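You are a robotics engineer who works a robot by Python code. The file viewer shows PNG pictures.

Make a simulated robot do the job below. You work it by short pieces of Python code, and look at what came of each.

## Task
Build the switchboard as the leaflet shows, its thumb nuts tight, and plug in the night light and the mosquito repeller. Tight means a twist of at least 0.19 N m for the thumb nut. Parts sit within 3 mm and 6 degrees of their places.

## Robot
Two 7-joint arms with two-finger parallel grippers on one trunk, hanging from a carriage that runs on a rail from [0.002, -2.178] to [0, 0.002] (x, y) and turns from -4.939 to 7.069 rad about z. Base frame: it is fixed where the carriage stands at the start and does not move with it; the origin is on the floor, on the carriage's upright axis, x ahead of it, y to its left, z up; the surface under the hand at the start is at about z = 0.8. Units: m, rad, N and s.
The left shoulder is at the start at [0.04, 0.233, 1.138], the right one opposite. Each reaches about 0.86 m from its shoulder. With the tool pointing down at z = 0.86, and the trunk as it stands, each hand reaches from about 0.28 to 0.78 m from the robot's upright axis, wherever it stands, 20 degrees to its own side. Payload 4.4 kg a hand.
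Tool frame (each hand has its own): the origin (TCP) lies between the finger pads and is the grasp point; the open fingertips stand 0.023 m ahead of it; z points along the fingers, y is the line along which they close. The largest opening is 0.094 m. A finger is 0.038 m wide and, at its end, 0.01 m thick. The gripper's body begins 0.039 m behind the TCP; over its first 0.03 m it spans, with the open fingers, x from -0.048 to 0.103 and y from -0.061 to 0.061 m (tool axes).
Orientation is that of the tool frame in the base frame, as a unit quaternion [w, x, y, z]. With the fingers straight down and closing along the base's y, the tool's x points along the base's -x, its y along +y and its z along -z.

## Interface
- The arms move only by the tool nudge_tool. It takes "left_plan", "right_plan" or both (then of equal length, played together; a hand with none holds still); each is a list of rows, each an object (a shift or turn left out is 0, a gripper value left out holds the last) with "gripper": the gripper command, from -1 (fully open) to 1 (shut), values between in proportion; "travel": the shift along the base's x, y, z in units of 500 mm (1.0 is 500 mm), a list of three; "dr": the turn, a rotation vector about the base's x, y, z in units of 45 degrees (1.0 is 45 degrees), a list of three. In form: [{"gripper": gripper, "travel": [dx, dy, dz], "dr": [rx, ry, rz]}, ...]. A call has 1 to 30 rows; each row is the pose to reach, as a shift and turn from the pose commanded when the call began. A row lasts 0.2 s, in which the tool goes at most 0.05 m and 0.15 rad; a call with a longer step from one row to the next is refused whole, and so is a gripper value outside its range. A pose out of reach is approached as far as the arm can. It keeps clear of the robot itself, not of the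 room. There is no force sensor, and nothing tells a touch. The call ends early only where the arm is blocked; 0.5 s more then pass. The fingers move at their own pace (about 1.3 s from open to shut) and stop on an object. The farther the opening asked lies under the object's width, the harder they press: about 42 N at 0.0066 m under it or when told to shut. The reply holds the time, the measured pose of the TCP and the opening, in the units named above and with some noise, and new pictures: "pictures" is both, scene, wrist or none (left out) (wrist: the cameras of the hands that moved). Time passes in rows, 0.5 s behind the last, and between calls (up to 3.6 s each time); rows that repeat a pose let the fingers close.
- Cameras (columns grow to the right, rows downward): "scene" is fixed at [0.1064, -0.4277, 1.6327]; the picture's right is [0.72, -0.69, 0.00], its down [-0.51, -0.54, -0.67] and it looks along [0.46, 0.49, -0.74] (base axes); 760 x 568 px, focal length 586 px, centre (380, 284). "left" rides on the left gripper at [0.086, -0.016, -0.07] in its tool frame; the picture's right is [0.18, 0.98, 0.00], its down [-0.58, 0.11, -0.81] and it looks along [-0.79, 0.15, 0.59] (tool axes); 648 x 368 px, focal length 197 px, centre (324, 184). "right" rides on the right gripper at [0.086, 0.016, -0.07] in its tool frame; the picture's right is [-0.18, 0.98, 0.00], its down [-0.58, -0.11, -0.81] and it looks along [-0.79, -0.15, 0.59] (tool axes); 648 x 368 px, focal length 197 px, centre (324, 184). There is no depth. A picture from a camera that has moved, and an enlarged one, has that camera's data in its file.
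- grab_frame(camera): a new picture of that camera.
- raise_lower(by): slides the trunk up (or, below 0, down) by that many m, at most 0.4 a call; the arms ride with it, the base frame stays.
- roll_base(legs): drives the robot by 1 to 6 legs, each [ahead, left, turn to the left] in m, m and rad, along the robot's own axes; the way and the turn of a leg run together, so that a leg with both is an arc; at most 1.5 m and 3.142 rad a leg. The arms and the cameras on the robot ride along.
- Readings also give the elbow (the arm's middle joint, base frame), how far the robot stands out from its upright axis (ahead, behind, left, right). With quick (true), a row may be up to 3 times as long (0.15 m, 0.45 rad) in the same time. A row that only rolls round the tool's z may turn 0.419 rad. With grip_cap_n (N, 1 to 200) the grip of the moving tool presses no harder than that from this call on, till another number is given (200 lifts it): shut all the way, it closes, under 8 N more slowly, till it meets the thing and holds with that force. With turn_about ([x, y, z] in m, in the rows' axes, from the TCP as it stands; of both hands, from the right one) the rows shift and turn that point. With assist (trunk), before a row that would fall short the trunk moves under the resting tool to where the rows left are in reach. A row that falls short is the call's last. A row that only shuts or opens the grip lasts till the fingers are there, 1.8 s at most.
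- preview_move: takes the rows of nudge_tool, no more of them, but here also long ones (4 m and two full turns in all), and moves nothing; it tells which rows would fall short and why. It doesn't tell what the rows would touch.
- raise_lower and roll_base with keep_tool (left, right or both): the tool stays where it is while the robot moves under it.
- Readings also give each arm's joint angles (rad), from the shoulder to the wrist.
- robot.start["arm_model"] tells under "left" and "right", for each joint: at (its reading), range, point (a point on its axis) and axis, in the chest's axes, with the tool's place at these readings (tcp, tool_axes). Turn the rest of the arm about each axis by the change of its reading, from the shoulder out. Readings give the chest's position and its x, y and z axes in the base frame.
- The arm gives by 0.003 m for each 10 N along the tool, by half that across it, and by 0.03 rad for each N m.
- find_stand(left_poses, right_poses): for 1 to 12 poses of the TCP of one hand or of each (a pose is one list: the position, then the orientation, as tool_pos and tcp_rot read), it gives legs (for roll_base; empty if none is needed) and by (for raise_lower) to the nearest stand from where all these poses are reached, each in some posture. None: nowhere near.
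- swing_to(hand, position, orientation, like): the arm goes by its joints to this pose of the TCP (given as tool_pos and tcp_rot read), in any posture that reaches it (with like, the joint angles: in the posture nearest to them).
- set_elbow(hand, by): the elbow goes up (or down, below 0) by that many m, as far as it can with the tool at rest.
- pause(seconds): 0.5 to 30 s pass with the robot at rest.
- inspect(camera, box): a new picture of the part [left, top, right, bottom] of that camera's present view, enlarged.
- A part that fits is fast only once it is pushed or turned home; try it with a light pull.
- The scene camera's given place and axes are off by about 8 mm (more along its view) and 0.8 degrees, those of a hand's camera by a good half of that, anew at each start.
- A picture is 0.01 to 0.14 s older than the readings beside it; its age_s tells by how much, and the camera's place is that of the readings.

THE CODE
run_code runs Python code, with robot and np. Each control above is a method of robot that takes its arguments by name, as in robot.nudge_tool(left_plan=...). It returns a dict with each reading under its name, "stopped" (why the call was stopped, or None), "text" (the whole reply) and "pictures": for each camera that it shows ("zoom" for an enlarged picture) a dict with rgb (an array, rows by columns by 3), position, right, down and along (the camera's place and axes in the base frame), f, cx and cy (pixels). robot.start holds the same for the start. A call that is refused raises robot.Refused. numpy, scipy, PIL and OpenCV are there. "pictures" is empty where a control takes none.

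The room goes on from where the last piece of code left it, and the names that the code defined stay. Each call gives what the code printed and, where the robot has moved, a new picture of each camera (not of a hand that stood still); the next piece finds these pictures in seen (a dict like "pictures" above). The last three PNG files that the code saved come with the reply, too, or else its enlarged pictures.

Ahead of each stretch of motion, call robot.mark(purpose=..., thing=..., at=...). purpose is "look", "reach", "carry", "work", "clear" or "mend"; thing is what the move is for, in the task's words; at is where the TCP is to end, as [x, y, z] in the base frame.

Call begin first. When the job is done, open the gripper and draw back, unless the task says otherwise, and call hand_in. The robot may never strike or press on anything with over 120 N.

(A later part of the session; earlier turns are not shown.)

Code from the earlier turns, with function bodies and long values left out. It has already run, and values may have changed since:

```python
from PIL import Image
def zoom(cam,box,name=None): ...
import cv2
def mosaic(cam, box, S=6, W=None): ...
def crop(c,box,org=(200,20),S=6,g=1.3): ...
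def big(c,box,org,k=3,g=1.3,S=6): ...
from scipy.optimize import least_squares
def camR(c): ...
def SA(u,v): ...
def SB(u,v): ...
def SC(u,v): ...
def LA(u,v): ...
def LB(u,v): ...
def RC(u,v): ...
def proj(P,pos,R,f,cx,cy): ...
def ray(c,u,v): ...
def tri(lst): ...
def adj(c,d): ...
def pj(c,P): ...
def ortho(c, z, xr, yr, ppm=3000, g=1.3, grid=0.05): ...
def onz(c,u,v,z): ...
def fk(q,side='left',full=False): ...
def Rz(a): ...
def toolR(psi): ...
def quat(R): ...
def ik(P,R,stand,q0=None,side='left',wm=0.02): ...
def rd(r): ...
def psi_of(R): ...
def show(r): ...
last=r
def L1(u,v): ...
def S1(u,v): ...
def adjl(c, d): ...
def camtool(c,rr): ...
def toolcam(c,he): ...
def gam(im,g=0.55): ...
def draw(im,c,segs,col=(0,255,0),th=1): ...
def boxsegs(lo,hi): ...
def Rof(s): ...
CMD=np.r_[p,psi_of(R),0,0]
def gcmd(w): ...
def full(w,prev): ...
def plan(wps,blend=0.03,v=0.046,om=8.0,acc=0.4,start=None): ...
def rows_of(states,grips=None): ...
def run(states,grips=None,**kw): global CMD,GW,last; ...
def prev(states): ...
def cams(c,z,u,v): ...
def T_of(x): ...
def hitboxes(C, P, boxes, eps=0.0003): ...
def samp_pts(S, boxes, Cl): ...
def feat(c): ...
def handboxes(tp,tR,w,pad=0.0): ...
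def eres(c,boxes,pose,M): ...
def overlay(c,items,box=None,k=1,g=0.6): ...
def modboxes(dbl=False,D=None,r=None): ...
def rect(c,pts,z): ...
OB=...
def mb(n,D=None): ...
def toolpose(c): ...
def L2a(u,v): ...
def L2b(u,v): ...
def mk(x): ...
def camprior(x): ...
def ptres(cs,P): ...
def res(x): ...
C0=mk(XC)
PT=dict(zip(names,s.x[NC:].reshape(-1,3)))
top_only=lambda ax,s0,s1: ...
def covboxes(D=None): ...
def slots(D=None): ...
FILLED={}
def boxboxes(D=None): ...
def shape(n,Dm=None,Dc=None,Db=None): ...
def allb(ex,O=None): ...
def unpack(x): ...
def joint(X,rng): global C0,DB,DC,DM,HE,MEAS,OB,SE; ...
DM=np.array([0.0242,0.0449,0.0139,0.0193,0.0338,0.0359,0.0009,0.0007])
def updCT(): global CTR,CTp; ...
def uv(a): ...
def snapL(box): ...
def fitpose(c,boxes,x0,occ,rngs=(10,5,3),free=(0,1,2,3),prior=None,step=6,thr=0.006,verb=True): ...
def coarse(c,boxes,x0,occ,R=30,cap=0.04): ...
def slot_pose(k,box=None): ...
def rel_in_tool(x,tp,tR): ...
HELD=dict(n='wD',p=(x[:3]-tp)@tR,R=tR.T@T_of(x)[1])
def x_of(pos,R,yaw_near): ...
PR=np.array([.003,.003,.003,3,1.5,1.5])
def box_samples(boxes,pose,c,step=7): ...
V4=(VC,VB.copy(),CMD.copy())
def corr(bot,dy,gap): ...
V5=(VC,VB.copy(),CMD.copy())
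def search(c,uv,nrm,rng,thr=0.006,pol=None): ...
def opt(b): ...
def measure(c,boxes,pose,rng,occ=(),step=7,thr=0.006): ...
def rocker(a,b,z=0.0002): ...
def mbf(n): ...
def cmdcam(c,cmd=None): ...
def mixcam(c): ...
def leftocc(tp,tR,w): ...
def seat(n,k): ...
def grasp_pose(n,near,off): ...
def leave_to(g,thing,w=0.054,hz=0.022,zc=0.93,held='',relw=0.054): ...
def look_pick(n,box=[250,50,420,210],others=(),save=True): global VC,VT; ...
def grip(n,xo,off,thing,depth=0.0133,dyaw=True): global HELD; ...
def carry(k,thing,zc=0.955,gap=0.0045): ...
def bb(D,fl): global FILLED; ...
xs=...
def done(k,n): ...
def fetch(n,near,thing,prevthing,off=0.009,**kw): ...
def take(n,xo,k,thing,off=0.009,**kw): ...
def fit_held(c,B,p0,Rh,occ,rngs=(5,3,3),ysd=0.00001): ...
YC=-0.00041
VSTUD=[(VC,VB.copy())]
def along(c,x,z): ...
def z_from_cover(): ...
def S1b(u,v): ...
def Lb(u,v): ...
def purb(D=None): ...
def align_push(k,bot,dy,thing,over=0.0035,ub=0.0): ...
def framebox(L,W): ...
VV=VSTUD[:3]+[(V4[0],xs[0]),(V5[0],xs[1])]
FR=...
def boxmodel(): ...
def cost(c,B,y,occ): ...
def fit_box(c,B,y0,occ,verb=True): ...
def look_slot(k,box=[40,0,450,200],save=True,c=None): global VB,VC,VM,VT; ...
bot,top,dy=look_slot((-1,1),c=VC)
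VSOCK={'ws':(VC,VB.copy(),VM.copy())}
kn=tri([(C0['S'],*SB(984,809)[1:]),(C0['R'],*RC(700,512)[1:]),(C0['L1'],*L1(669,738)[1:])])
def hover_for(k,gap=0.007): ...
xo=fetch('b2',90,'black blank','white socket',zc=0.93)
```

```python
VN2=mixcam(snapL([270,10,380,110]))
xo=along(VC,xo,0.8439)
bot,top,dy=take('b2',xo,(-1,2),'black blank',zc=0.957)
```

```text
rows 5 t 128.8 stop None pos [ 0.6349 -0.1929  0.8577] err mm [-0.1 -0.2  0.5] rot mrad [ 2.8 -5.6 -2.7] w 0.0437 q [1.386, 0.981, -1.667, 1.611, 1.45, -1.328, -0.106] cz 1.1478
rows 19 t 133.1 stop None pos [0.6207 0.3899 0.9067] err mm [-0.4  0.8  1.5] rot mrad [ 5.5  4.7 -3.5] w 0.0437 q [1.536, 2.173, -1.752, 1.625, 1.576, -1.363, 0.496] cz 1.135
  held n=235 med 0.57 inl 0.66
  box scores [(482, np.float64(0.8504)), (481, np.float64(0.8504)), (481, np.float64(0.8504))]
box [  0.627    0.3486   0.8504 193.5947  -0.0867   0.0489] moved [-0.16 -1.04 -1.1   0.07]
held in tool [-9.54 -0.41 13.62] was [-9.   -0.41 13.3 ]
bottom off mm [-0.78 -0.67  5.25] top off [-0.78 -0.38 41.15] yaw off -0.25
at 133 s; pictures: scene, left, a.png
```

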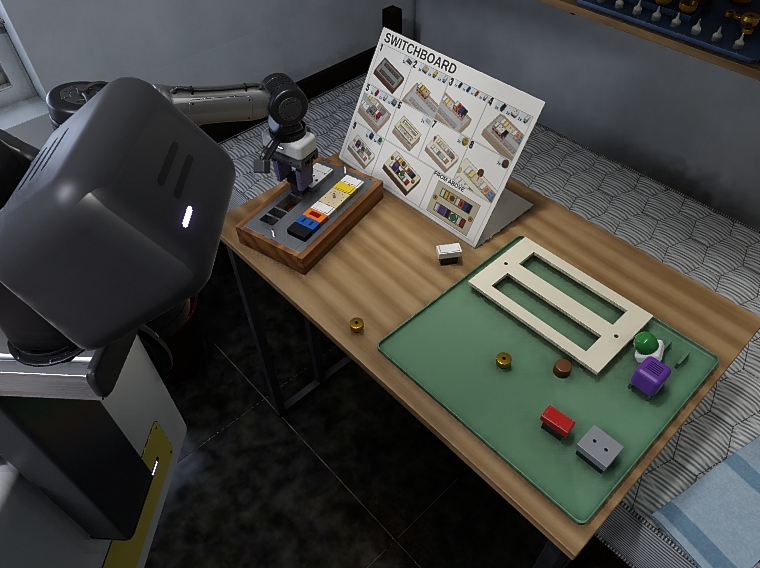

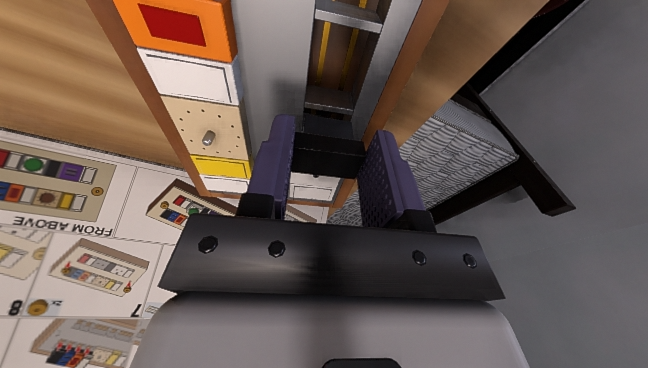

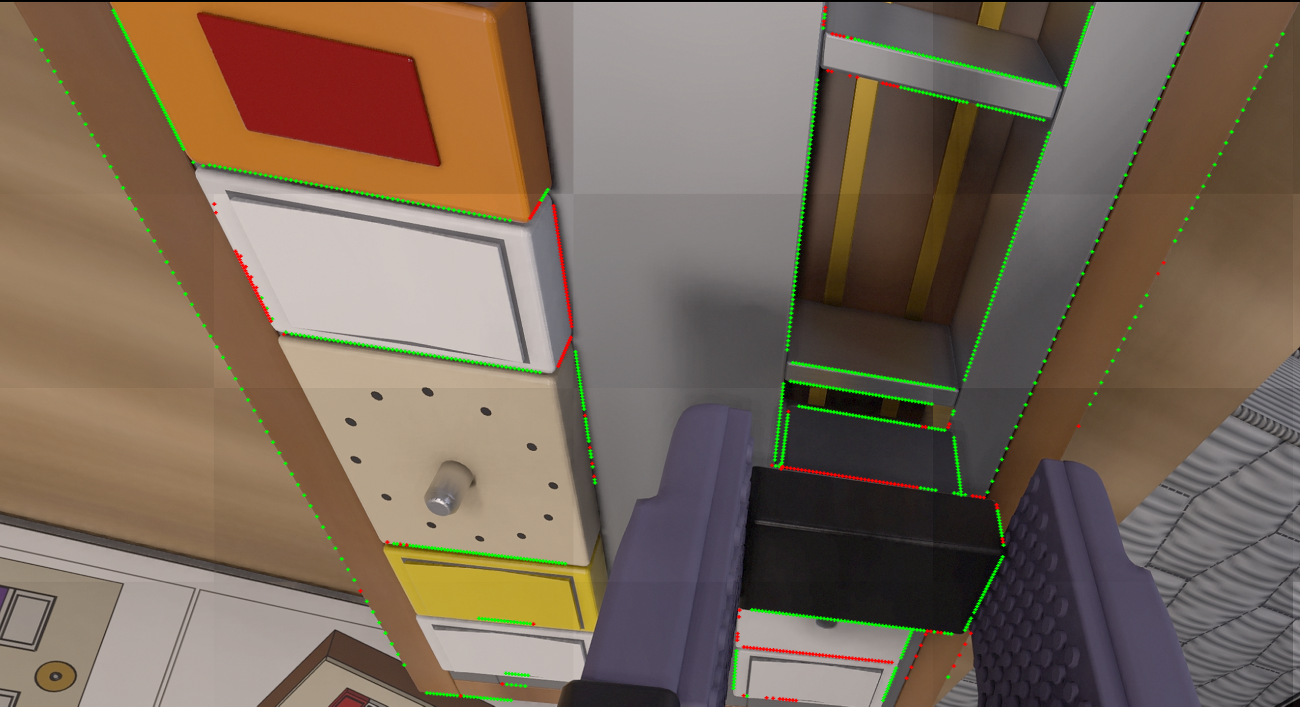

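```python
top=align_push((-1,2),bot,dy,'black blank',ub=-0.0002)
```

```text
rows 2 t 133.8 stop None pos [0.6201 0.3891 0.9023] err mm [-0.7  0.6  0.4] rot mrad [ 5.5  4.7 -3.5] w 0.0437 q [1.536, 2.171, -1.765, 1.628, 1.574, -1.353, 0.499] cz 1.135
  held n=239 med 0.57 inl 0.68
  box scores [(450, np.float64(0.8511)), (450, np.float64(0.8511)), (323, np.float64(0.8519))]
box [  0.6273   0.3494   0.8511 193.5839  -0.0881   0.0438] moved [ 0.17 -0.15 -0.48  0.06]
held in tool [-9.54 -0.41 13.61] was [-9.   -0.41 13.3 ]
bottom off mm [0.27 0.67 1.37] top off [ 0.23  0.95 37.27] yaw off -0.29
rows 1 t 134.1 stop None pos [0.6203 0.3892 0.9025] err mm [-0.7  0.1  0.6] rot mrad [ 5.5  4.7 -3.5] w 0.0437 q [1.536, 2.171, -1.765, 1.628, 1.574, -1.353, 0.499] cz 1.135
  held n=236 med 0.55 inl 0.69
  box scores [(455, np.float64(0.8512)), (454, np.float64(0.8512)), (345, np.float64(0.852))]
box [  0.6277   0.3497   0.8512 193.581   -0.0877   0.0466] moved [ 0.48  0.15 -0.3   0.05]
held in tool [-9.56 -0.41 13.63] was [-9.   -0.41 13.3 ]
bottom off mm [0.24 0.36 1.17] top off [ 0.21  0.63 37.07] yaw off -0.29
rows 12 t 136.6 stop None pos [0.6215 0.39   0.8805] err mm [ 0.2  0.6 -0.7] rot mrad [ 5.5  4.7 -3.5] w 0.0437 q [1.545, 2.155, -1.833, 1.607, 1.571, -1.292, 0.496] cz 1.1347
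  held n=155 med 0.84 inl 0.59
  box scores [(397, np.float64(0.8542)), (395, np.float64(0.8542)), (389, np.float64(0.8542))]
box [  0.6274   0.3494   0.8542 193.6483  -0.105    0.0351] moved [ 0.24 -0.21  2.68  0.12]
held in tool [-7.85 -0.41 10.95] was [-9.   -0.41 13.3 ]
bottom off mm [  1.25  -0.18 -19.78] top off [ 1.22  0.08 16.11] yaw off -0.32
at 137 s; pictures: scene, left, a.png
```

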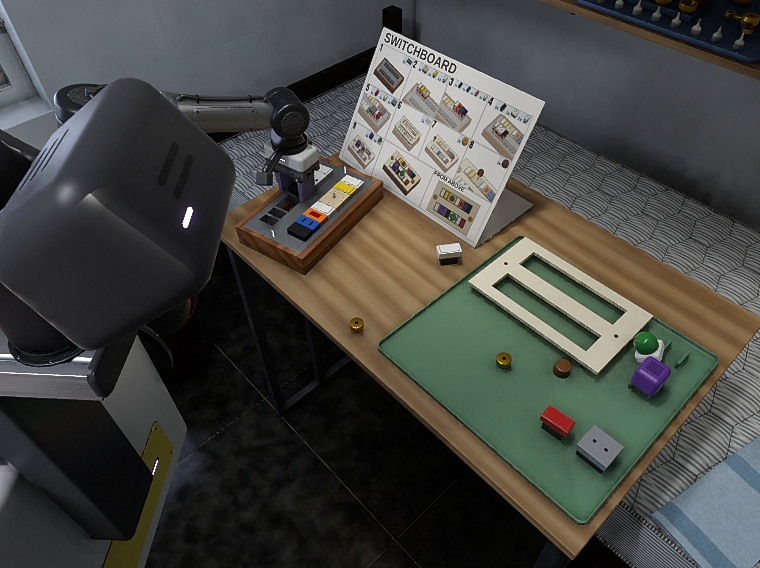

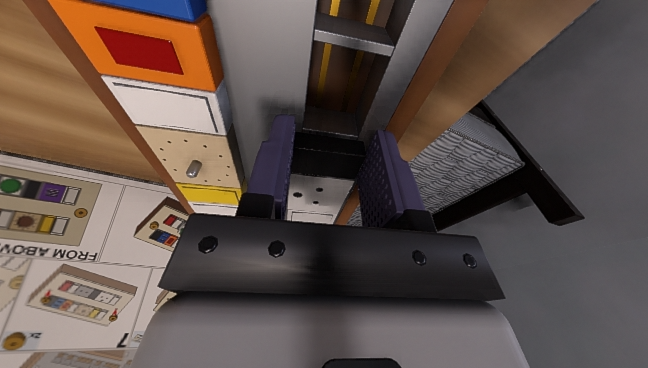

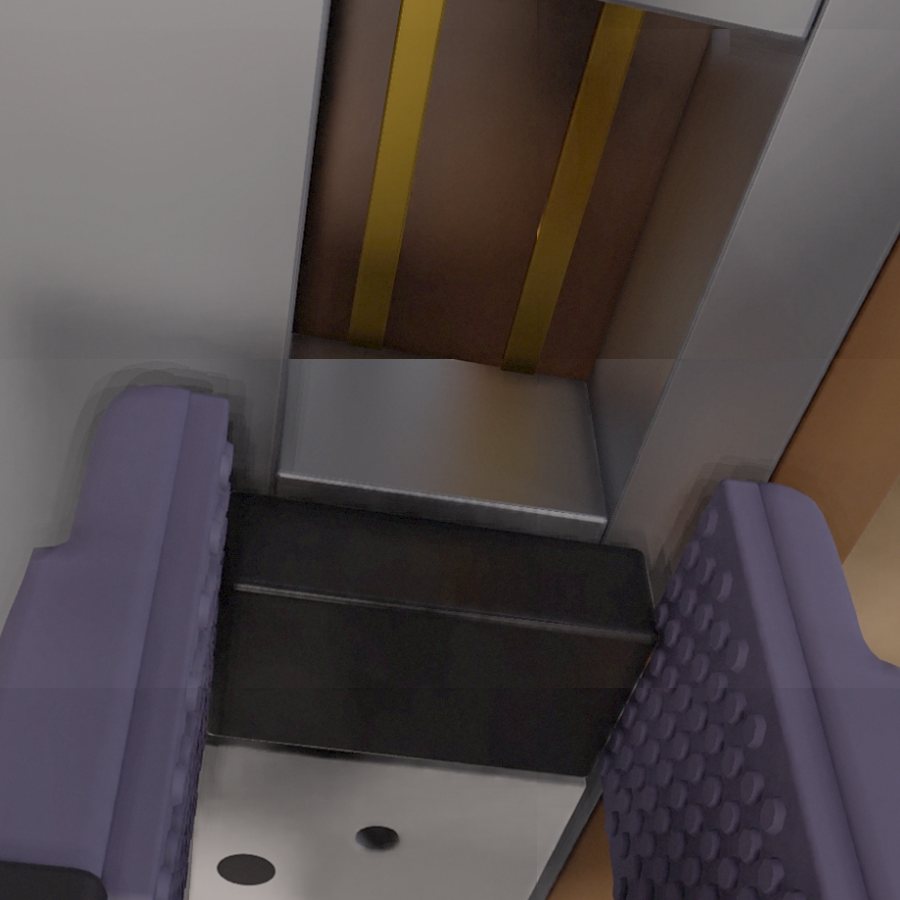

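```python
done((-1,2),'b2')
xo=fetch('gray',90,'grey socket','black blank',off=0.0,zc=0.93)
```

```text
rows 1 t 137.4 stop None pos [0.6206 0.3894 0.8818] err mm [-0.7  0.   0.6] rot mrad [ 5.5  4.7 -3.5] w 0.0537 q [1.543, 2.157, -1.827, 1.609, 1.573, -1.295, 0.496] cz 1.1351
rows 21 t 142.2 stop None pos [ 0.5973 -0.3537  0.8787] err mm [0.3 0.2 0.8] rot mrad [ 1.4  1.4 -1.9] w 0.0537 q [1.461, 0.576, -1.655, 1.285, 1.524, -1.408, -0.04] cz 1.1344
  fit n=336 med 0.41 inl 0.91 sd [0.02 0.03 0.04 0.05]
gray shift [-0.12  0.25  0.83  0.1 ] in tool [ 0.23 -0.12 33.67] yaw rel 0.12
at 142 s; pictures: scene, left, a.png
```

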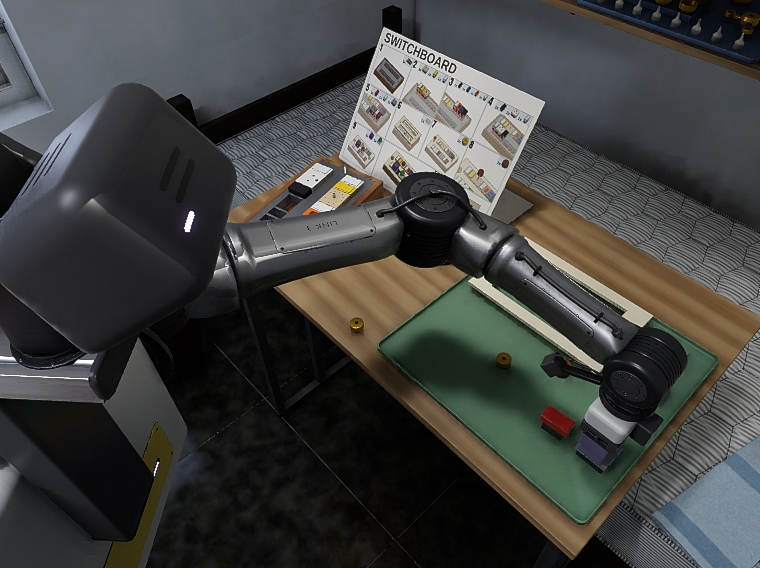

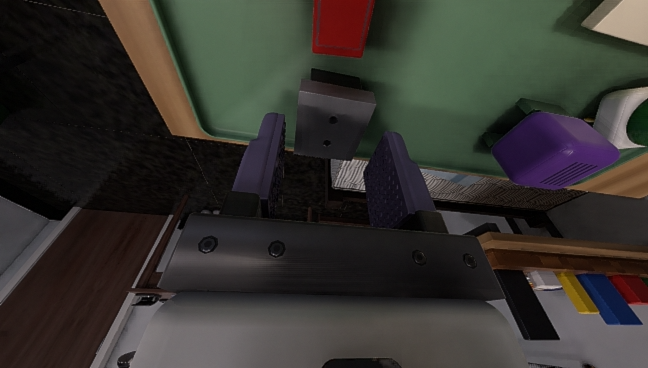

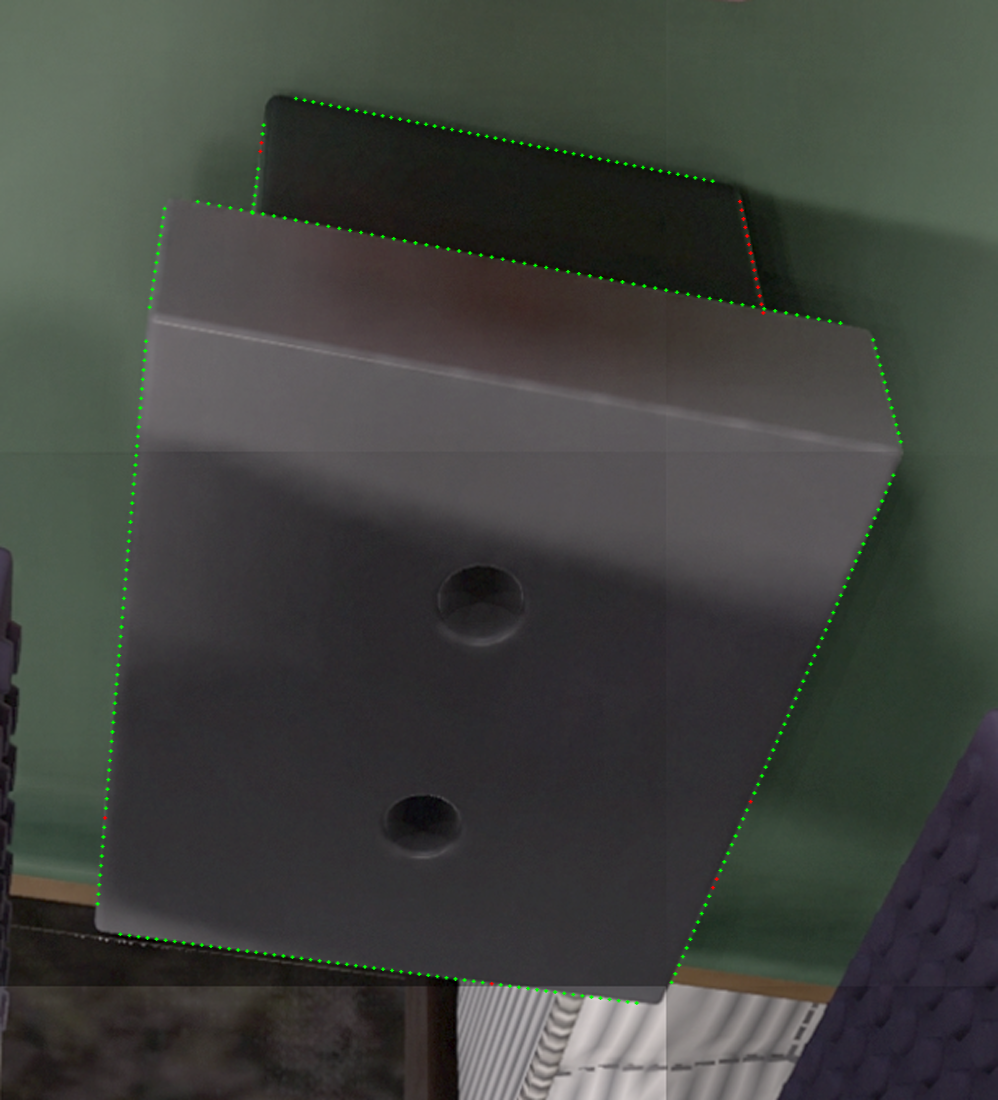

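```python
VG=(mixcam(snapL([470,60,648,200])),xo.copy(),VC)
def carry(k,thing,zc=0.955,gap=0.0045):
    h=hover_for(k,gap)+[0,0.0003,0,0]
    robot.mark(purpose='carry',thing=thing,at=[float(h[0]),float(h[1]),float(h[2]-0.022-gap)])
    st=plan([[CMD[0],CMD[1],zc,CMD[3]],[h[0],h[1],zc,h[3]],h+[0,0,0.009,0]],blend=[0.045,0.018])
    st+=[full(h+[0,0,0.004,0],CMD),full(h,CMD)];return run(st)
bot,top,dy=take('gray',xo,(-1,3),'grey socket',off=0.0,zc=0.957)
Image.fromarray(gam(cv2.resize(VG[0]['rgb'],None,fx=1.3,fy=1.3),0.5)).save('b.png')
```

```text
rows 5 t 144.4 stop None pos [ 0.5971 -0.3529  0.8581] err mm [-0.2  0.8  0.6] rot mrad [ 0.   0.  -3.9] w 0.0447 q [1.428, 0.569, -1.658, 1.267, 1.504, -1.382, -0.045] cz 1.1344
rows 24 t 149.7 stop None pos [0.594  0.3821 0.9043] err mm [ 0.4 -0.3 -0.9] rot mrad [ 1.   8.2 -1.7] w 0.0447 q [1.557, 2.246, -1.728, 1.738, 1.553, -1.41, 0.539] cz 1.1232
  held n=280 med 0.28 inl 0.75
  box scores [(413, np.float64(0.8517)), (397, np.float64(0.852)), (348, np.float64(0.8522))]
box [  0.6271   0.3504   0.8517 193.6671  -0.0856   0.0446] moved [-0.36  1.05  0.2   0.02]
held in tool [-1.12 -0.41 13.59] was [-0.   -0.41 13.3 ]
bottom off mm [-0.88  1.22  3.97] top off [-1.04  1.39 39.87] yaw off -0.17
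at 150 s; pictures: scene, left, a.png, b.png
```

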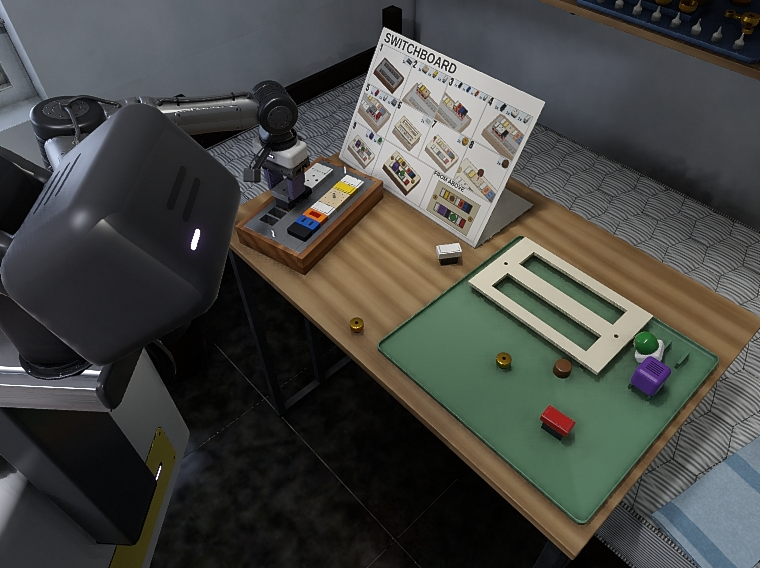

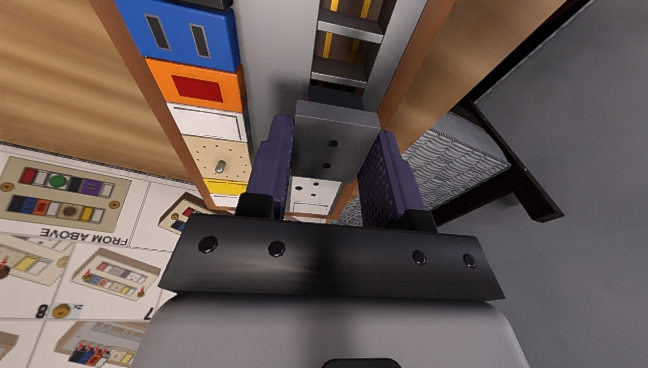

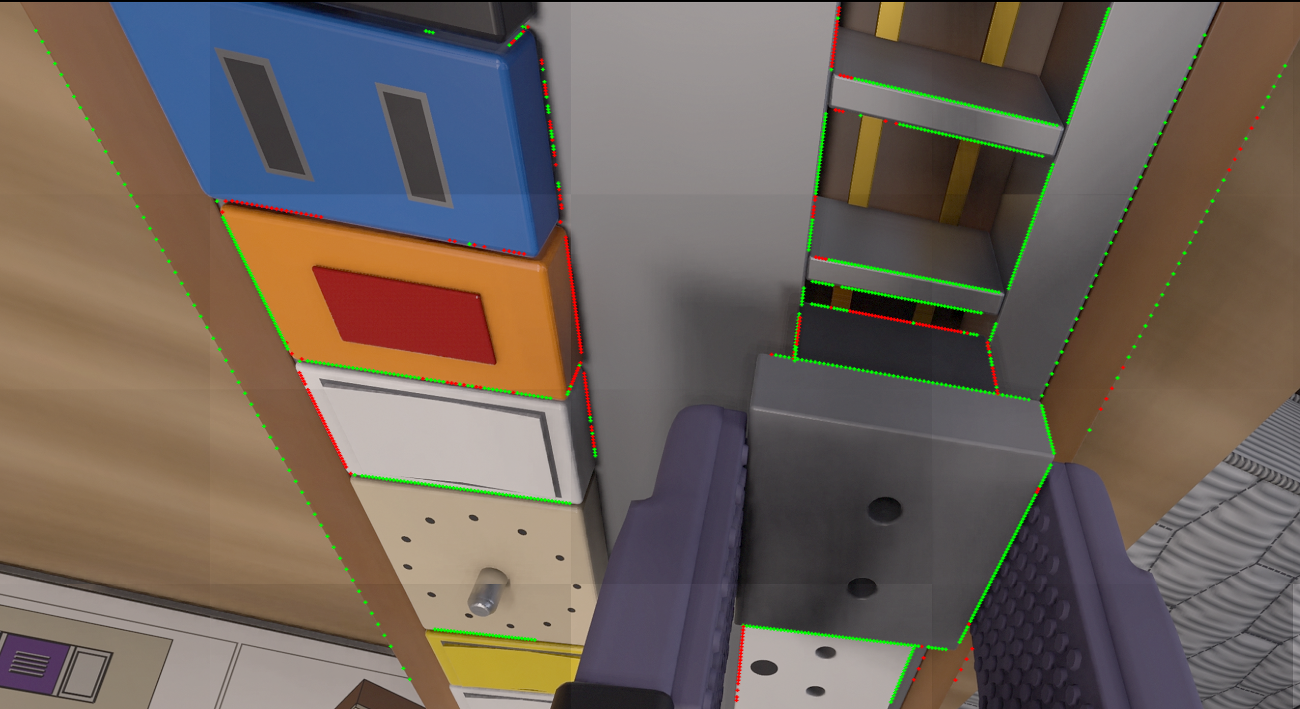

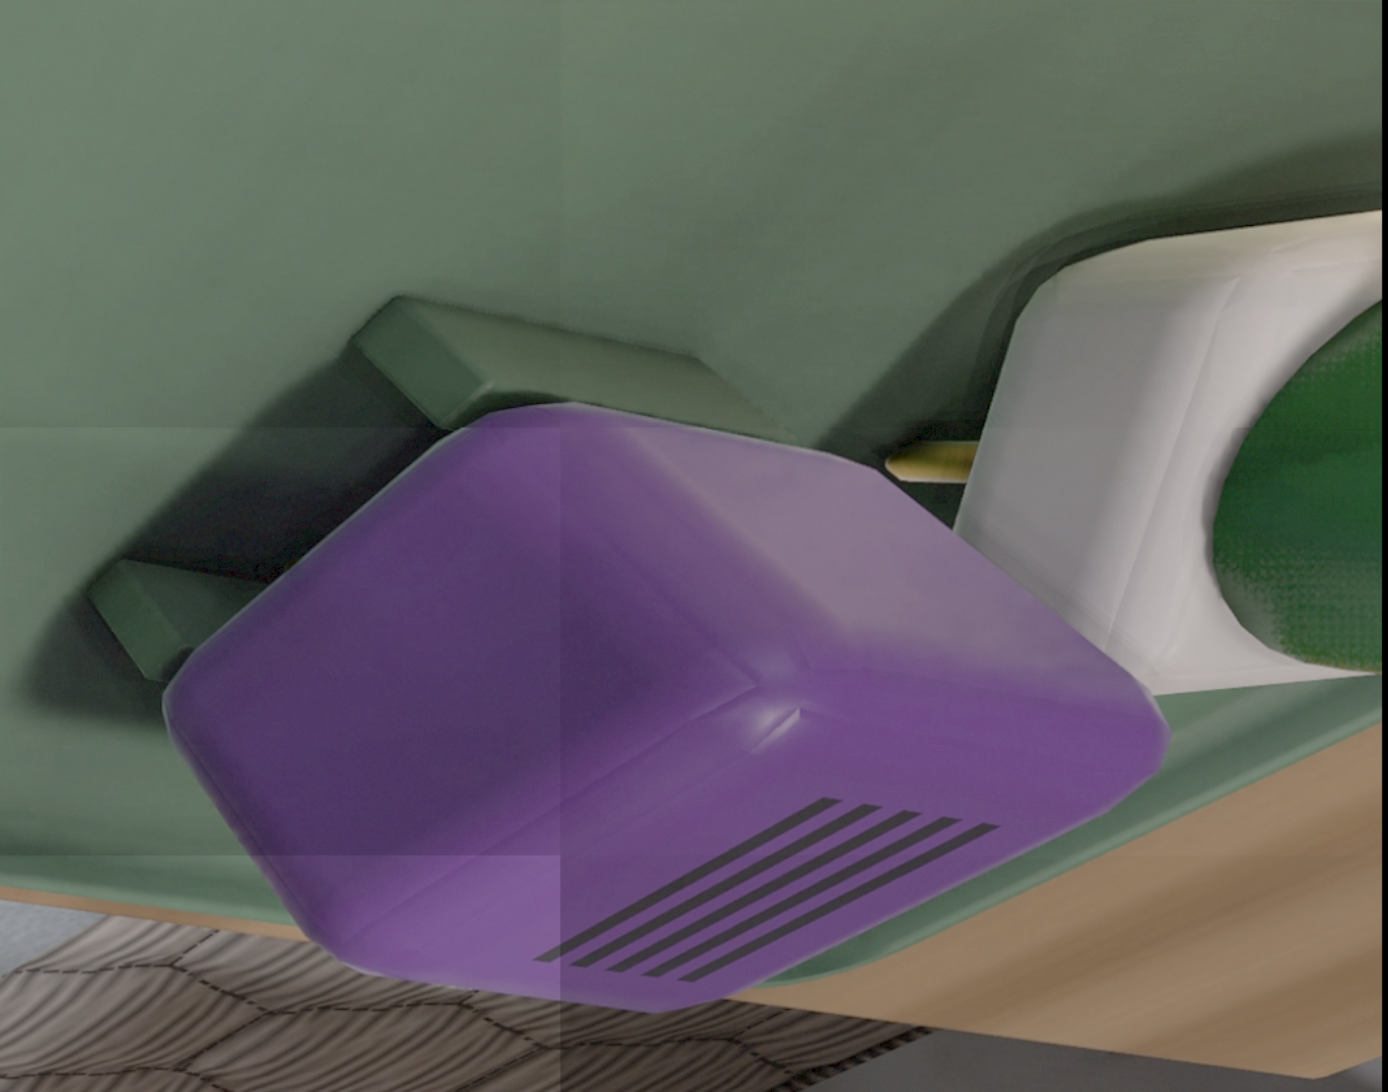

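```python
tp,tR=VT;occ=handboxes(tp,tR,0.0447,-0.0005)
x,M=fitpose(VC,mb('gray'),VM,occ,rngs=(7,4,3),free=range(6),prior=PR);pb,Rb=T_of(VB);pm,Rm=T_of(x);u,v,w=slots()[(-1,3)]
b2_=(pm+Rm@[0,0,-DM[5]]-pb)@Rb-[u,v,0];print((x[:3]-tp)@tR*1e3,x[3:],VM[3:],b2_*1e3)
ub=float(np.clip((bot[0]-b2_[0])*0.6,-0.0004,0.0004));print(ub)
top=align_push((-1,3),bot,dy,'grey socket',ub=ub)
```

```text
fit n=354 med 0.34 inl 0.80 sd [0.02 0.02 0.03 0.05 0.08 0.04]
[-1.0547 -0.4384 13.4638] [193.7309   0.0751   0.6568] [193.4997   0.1184   0.359 ] [-0.6316  1.232   4.0953]
-0.00014863960652249097
rows 2 t 150.2 stop None pos [0.5929 0.383  0.9046] err mm [ 0.1 -0.3  1.4] rot mrad [ 1.   8.2 -3.6] w 0.0447 q [1.557, 2.25, -1.731, 1.738, 1.552, -1.407, 0.536] cz 1.1232
  held n=278 med 0.29 inl 0.72
  box scores [(438, np.float64(0.8515)), (436, np.float64(0.8515)), (436, np.float64(0.8515))]
box [  0.627    0.3501   0.8515 193.6481  -0.0942   0.044 ] moved [-0.4   0.7  -0.08 -0.  ]
held in tool [-1.11 -0.41 13.58] was [-0.   -0.41 13.3 ]
bottom off mm [-0.36 -0.03  2.29] top off [-0.55  0.11 38.19] yaw off -0.21
rows 12 t 152.9 stop None pos [0.5932 0.3826 0.8801] err mm [ 0.5 -0.6 -1.3] rot mrad [-2.7  5.7 -3.6] w 0.0447 q [1.566, 2.239, -1.798, 1.724, 1.539, -1.346, 0.536] cz 1.1229
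  held n=214 med 0.41 inl 0.85
  box scores [(315, np.float64(0.8541)), (300, np.float64(0.8535)), (280, np.float64(0.8544))]
box [  0.6272   0.3503   0.8541 193.713   -0.0666   0.0618] moved [-0.22  0.96  2.54  0.06]
held in tool [-1.1  -0.42 13.48] was [-0.   -0.41 13.3 ]
bottom off mm [ -0.11   0.31 -22.04] top off [-0.24  0.33 13.86] yaw off -0.26
at 153 s; pictures: scene, left, a.png
```

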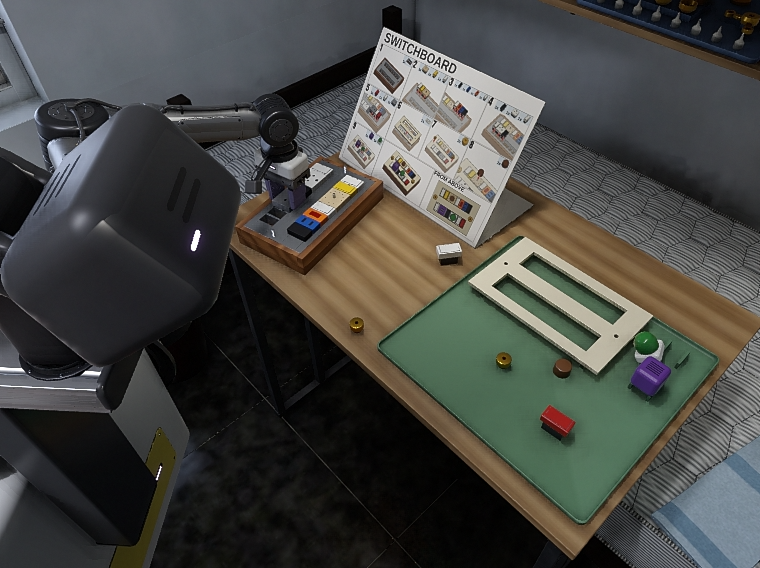

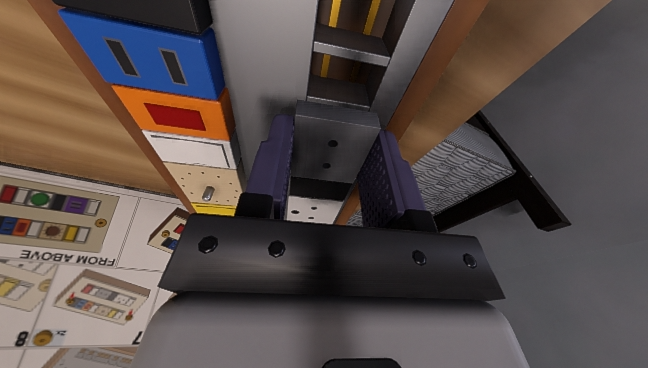

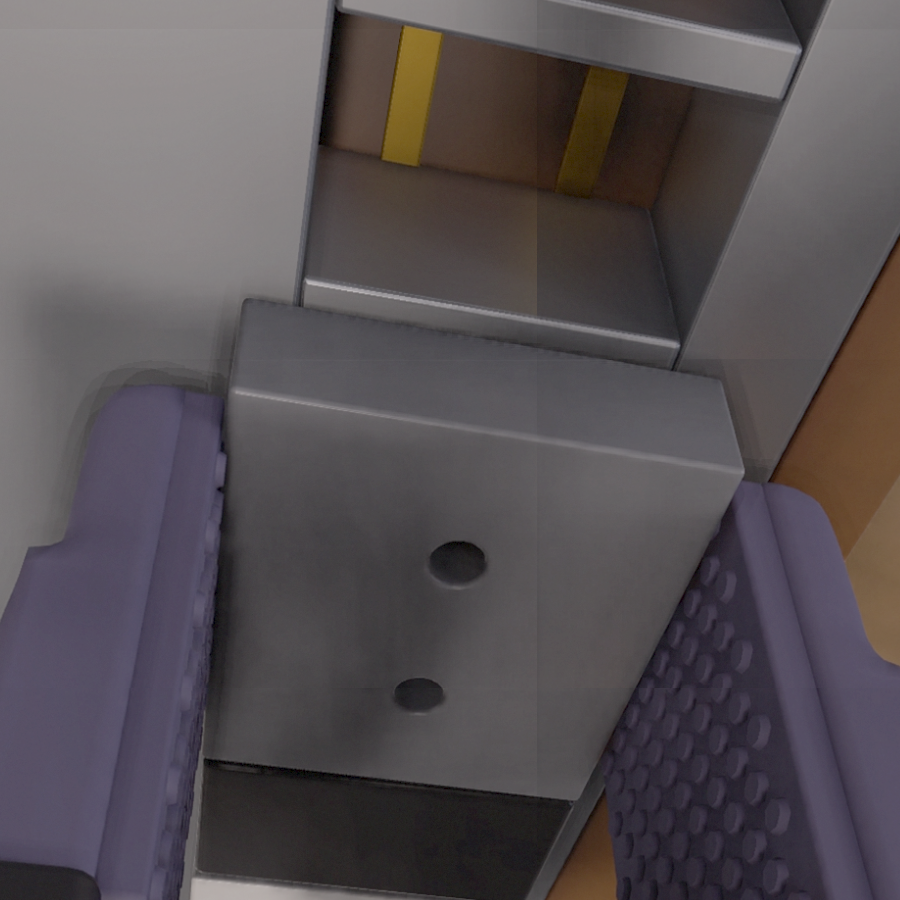

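```python
VSOCK['gray']=(VC,VB.copy(),VM.copy())
def hover_for(k,gap=0.007):
    p,yaw=slot_pose(k);R=toolR(yaw);top=p+[0,-0.0003,DM[5]+gap]
    return np.r_[top-R@HELD['p'],yaw]
done((-1,3),'gray')
xo=fetch('wC',236,'white switch','grey socket',zc=0.925)
```

```text
rows 1 t 154.0 stop None pos [0.5921 0.3828 0.8825] err mm [-0.6 -0.4  1.1] rot mrad [-2.5  3.7 -1.7] w 0.0534 q [1.564, 2.241, -1.796, 1.726, 1.541, -1.347, 0.536] cz 1.1239
rows 12 t 156.9 stop None pos [0.7367 0.0644 0.8747] err mm [ 1.  -0.5  0.7] rot mrad [-1.9  3.5 -0.9] w 0.0534 q [1.375, 1.477, -1.607, 1.541, 1.564, -1.339, 1.866] cz 1.1258
  fit n=391 med 0.17 inl 0.97 sd [0.01 0.03 0.04 0.04]
wC shift [ 0.   -0.81  0.61  0.01] in tool [-8.44 -0.51 33.86] yaw rel 0.02
at 157 s; pictures: scene, left, a.png
```

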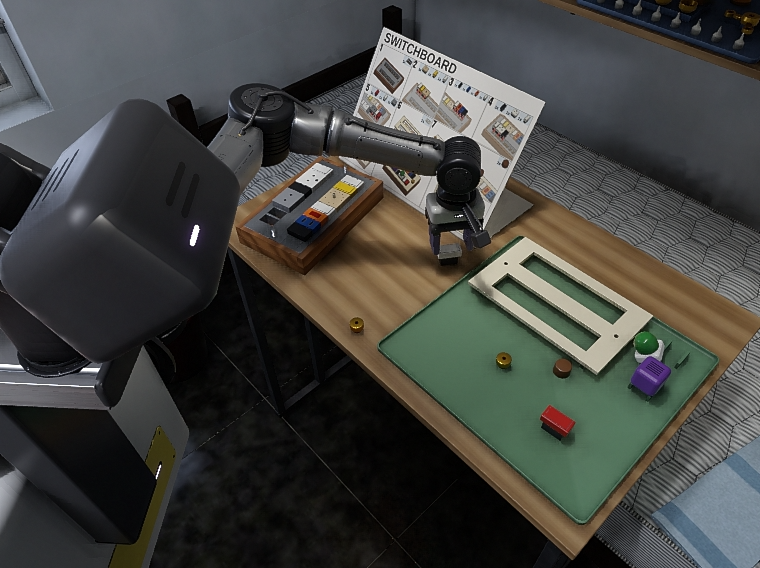

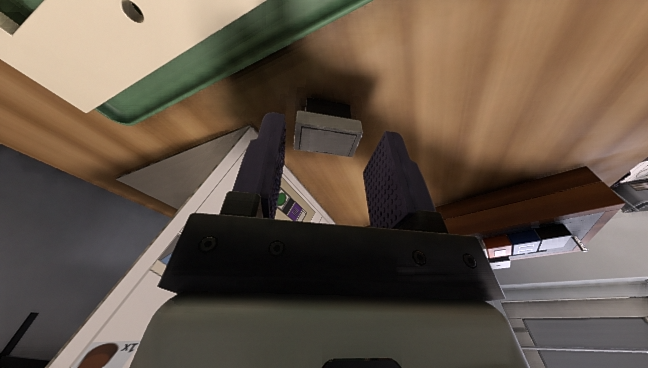

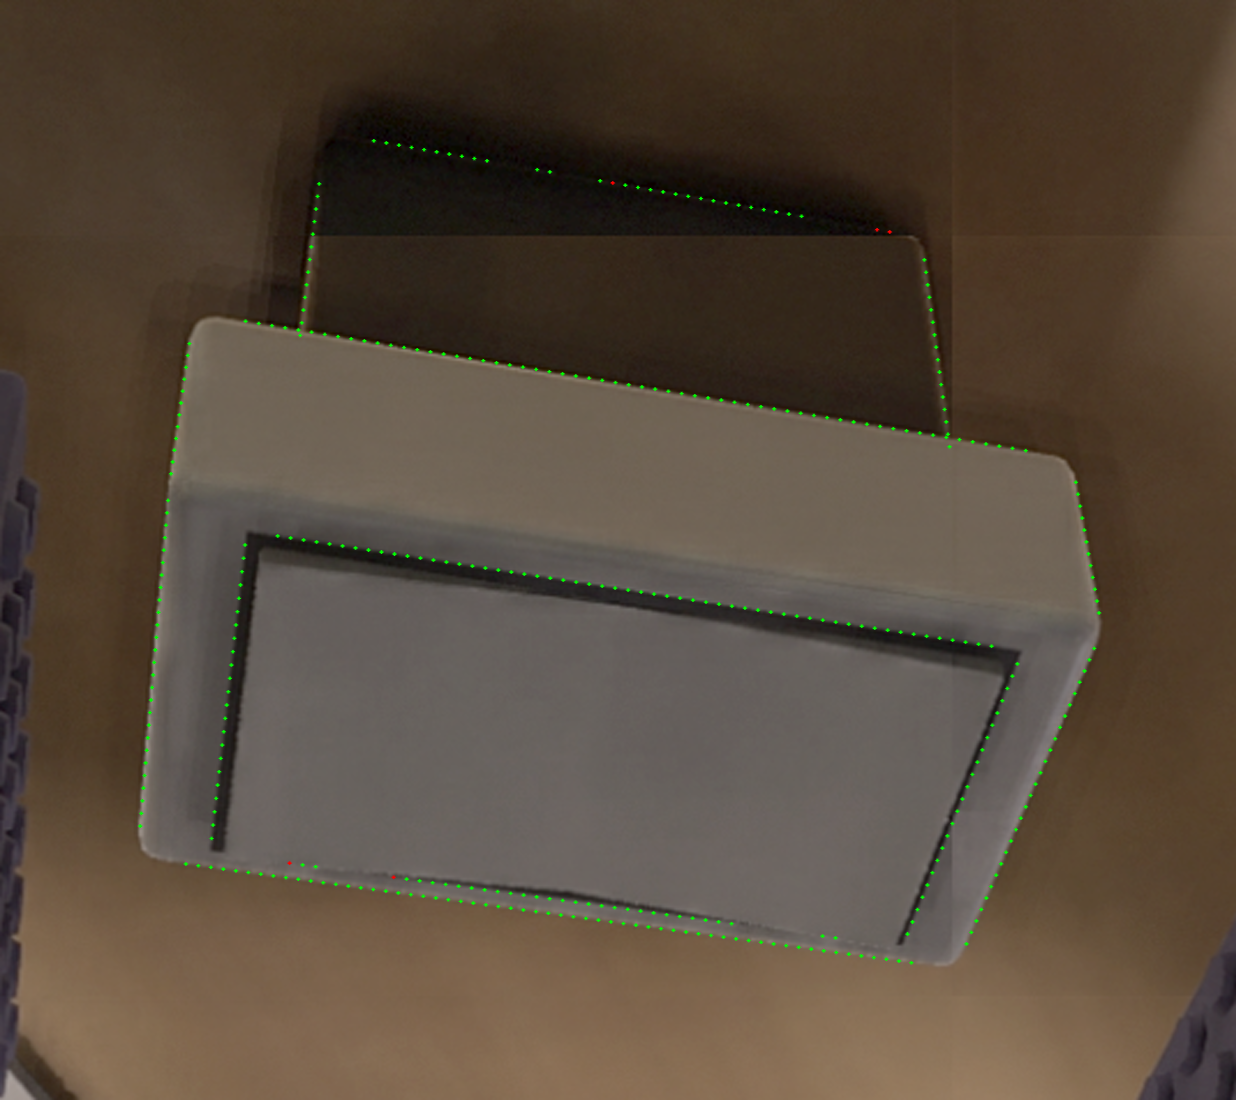

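```python
def carry(k,thing,zc=0.955,gap=0.0045):
    h=hover_for(k,gap)+[0,0.0003,0,0]
    robot.mark(purpose='carry',thing=thing,at=[float(h[0]),float(h[1]),float(h[2]-0.022-gap)])
    st=plan([[CMD[0],CMD[1],zc,CMD[3]],[h[0],h[1],zc,h[3]],h+[0,0,0.009,0]],blend=[0.045,0.018])
    st+=[full(h+[0,0,0.004,0],CMD),full(h,CMD)]
    t=robot.preview_move(left_plan=rows_of(st))['text'];assert t.startswith('every'),t
    return run(st)
bot,top,dy=take('wC',xo,(-1,4),'white switch',zc=0.948)
```

```text
rows 5 t 159.1 stop None pos [0.7356 0.0643 0.8539] err mm [ 0.2 -0.   0.5] rot mrad [-0.1  4.5 -0.2] w 0.0437 q [1.337, 1.463, -1.621, 1.527, 1.562, -1.288, 1.866] cz 1.1258
rows 15 t 162.4 stop None pos [0.5494 0.3716 0.9062] err mm [ 1.2 -1.   1. ] rot mrad [-2.2  1.7  3.2] w 0.0437 q [1.489, 2.354, -1.724, 1.902, 1.56, -1.351, 0.6] cz 1.1241
  held n=376 med 0.39 inl 0.87
  box scores [(413, np.float64(0.8514)), (413, np.float64(0.8514)), (412, np.float64(0.8514))]
box [  0.6273   0.3499   0.8514 193.5269  -0.0808   0.0334] moved [ 0.13 -0.46 -0.09 -0.19]
held in tool [-8.74 -0.41 13.66] was [-9.   -0.41 13.3 ]
bottom off mm [ 0.45 -0.18  4.19] top off [ 0.46 -0.22 40.09] yaw off 0.38
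at 162 s; pictures: scene, left, a.png
```

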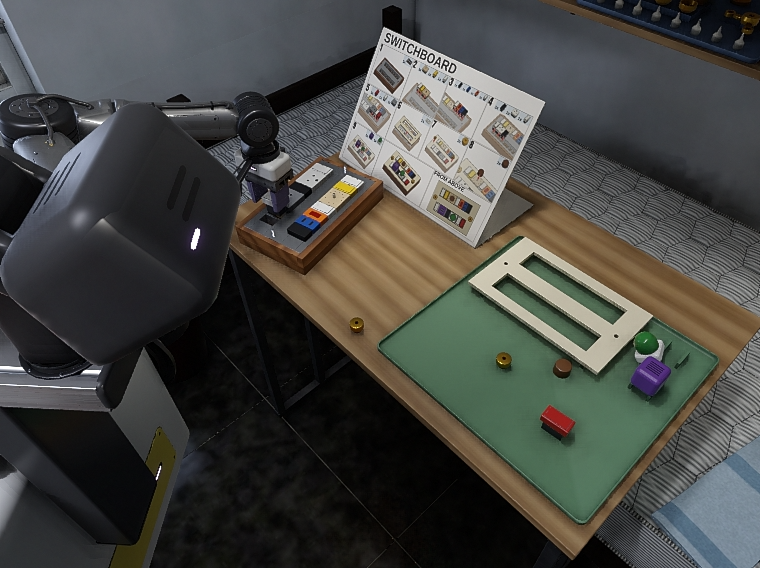

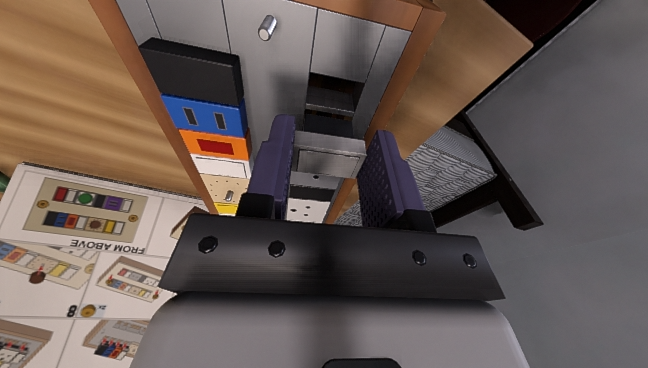

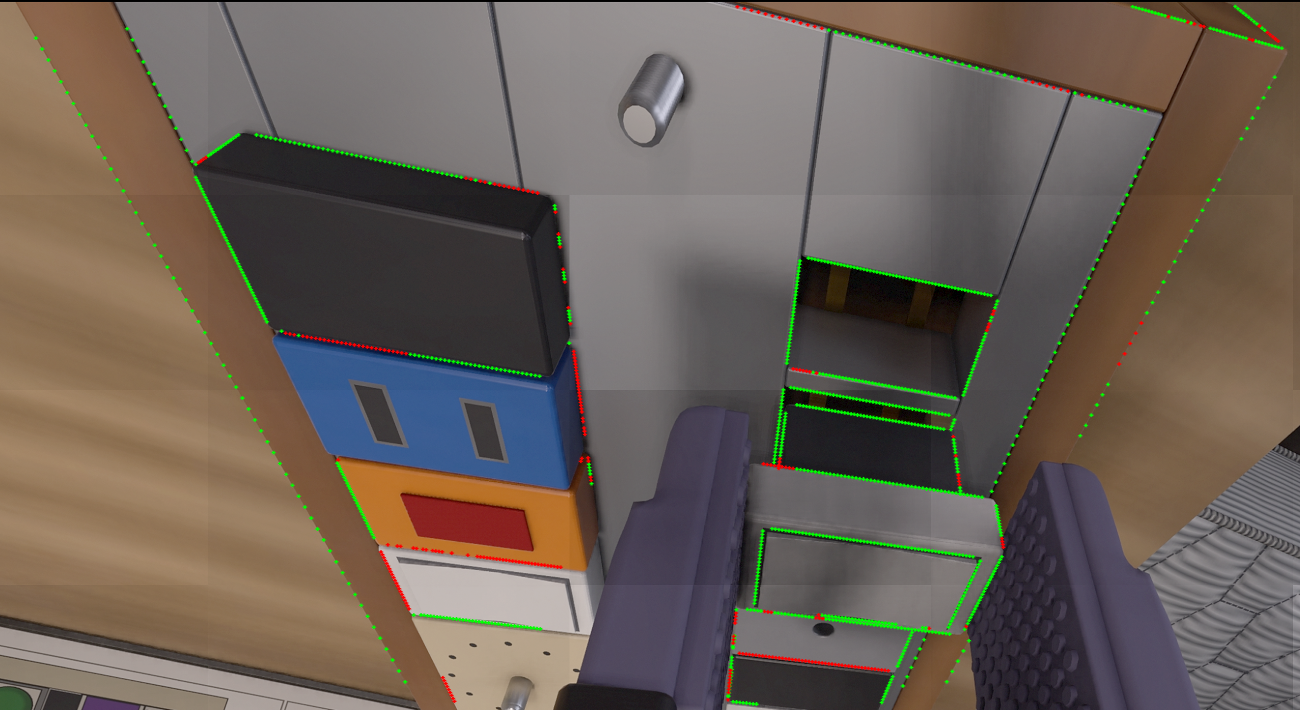

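```python
VSTUD.append((VC,VB.copy()))
top=align_push((-1,4),bot,dy,'white switch',ub=0.0001)
VSTUD.append((VC,VB.copy()))
```

```text
rows 12 t 165.0 stop None pos [0.5482 0.3727 0.8798] err mm [-0.2  0.1 -1.7] rot mrad [ 1.7  2.2 -2.8] w 0.0437 q [1.539, 2.337, -1.826, 1.881, 1.504, -1.306, 0.599] cz 1.1315
  held n=294 med 0.38 inl 0.78
  box scores [(345, np.float64(0.8536)), (345, np.float64(0.8536)), (338, np.float64(0.8537))]
box [  0.6272   0.3495   0.8536 193.4637  -0.0866   0.0467] moved [ 0.02 -0.87  2.11 -0.25]
held in tool [-8.67 -0.42 13.58] was [-9.   -0.41 13.3 ]
bottom off mm [  0.14  -0.56 -21.64] top off [ 0.12 -0.43 14.26] yaw off 0.08
at 165 s; pictures: scene, left, a.png
```

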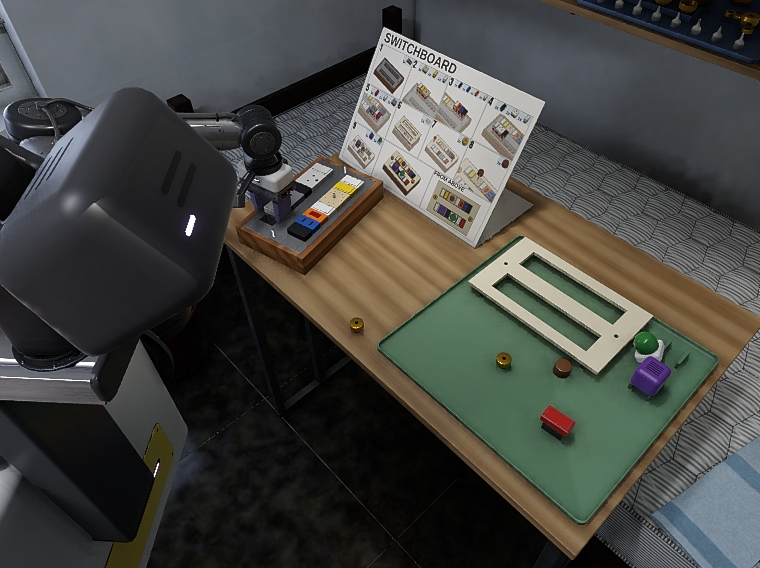

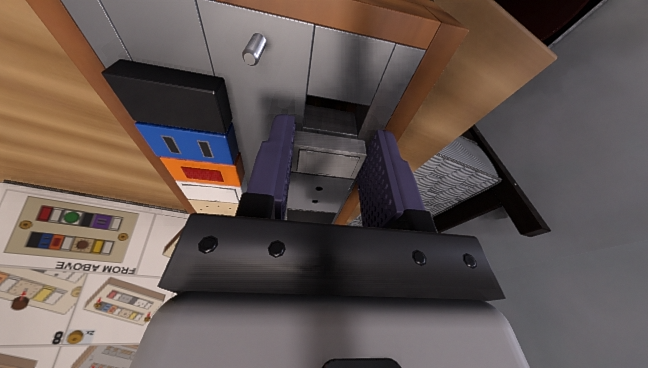

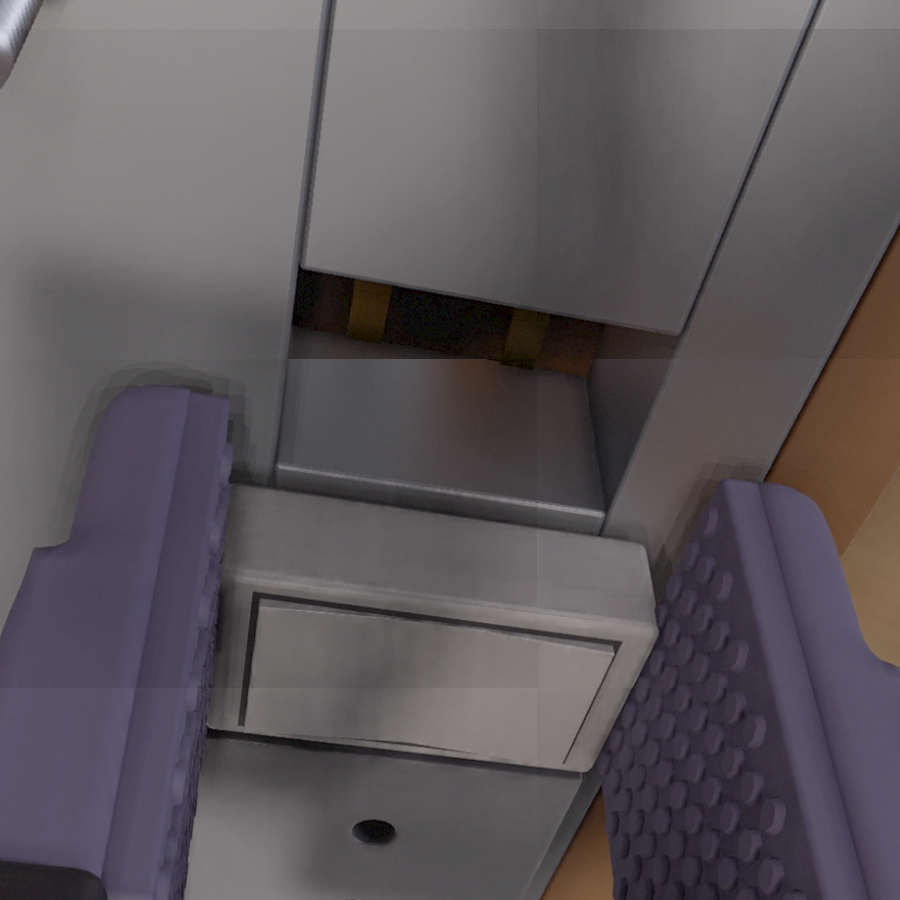

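```python
done((-1,4),'wC')
xo=fetch('red',185,'red switch','white switch',off=0.008,zc=0.925)
VR=(mixcam(snapL([200,120,440,235])),xo.copy(),VC)
Image.fromarray(gam(VR[0]['rgb'],0.5)).save('b.png')
```

```text
rows 1 t 165.8 stop None pos [0.5478 0.3724 0.8825] err mm [-0.6 -0.2  1. ] rot mrad [ 1.7  2.2 -2.8] w 0.0536 q [1.538, 2.339, -1.82, 1.883, 1.506, -1.307, 0.6] cz 1.1319
rows 19 t 170.1 stop None pos [ 0.5806 -0.2876  0.8793] err mm [-0.3  0.2  1.4] rot mrad [ 2.   0.1 -3.5] w 0.0536 q [1.447, 0.761, -1.653, 1.569, 1.48, -1.407, 1.723] cz 1.1357
  fit n=270 med 0.20 inl 0.96 sd [0.04 0.02 0.06 0.06]
red shift [ 0.74 -0.68 -0.34  0.02] in tool [-8.62 -0.85 34.85] yaw rel 0.07
at 170 s; pictures: scene, left, a.png, b.png
```

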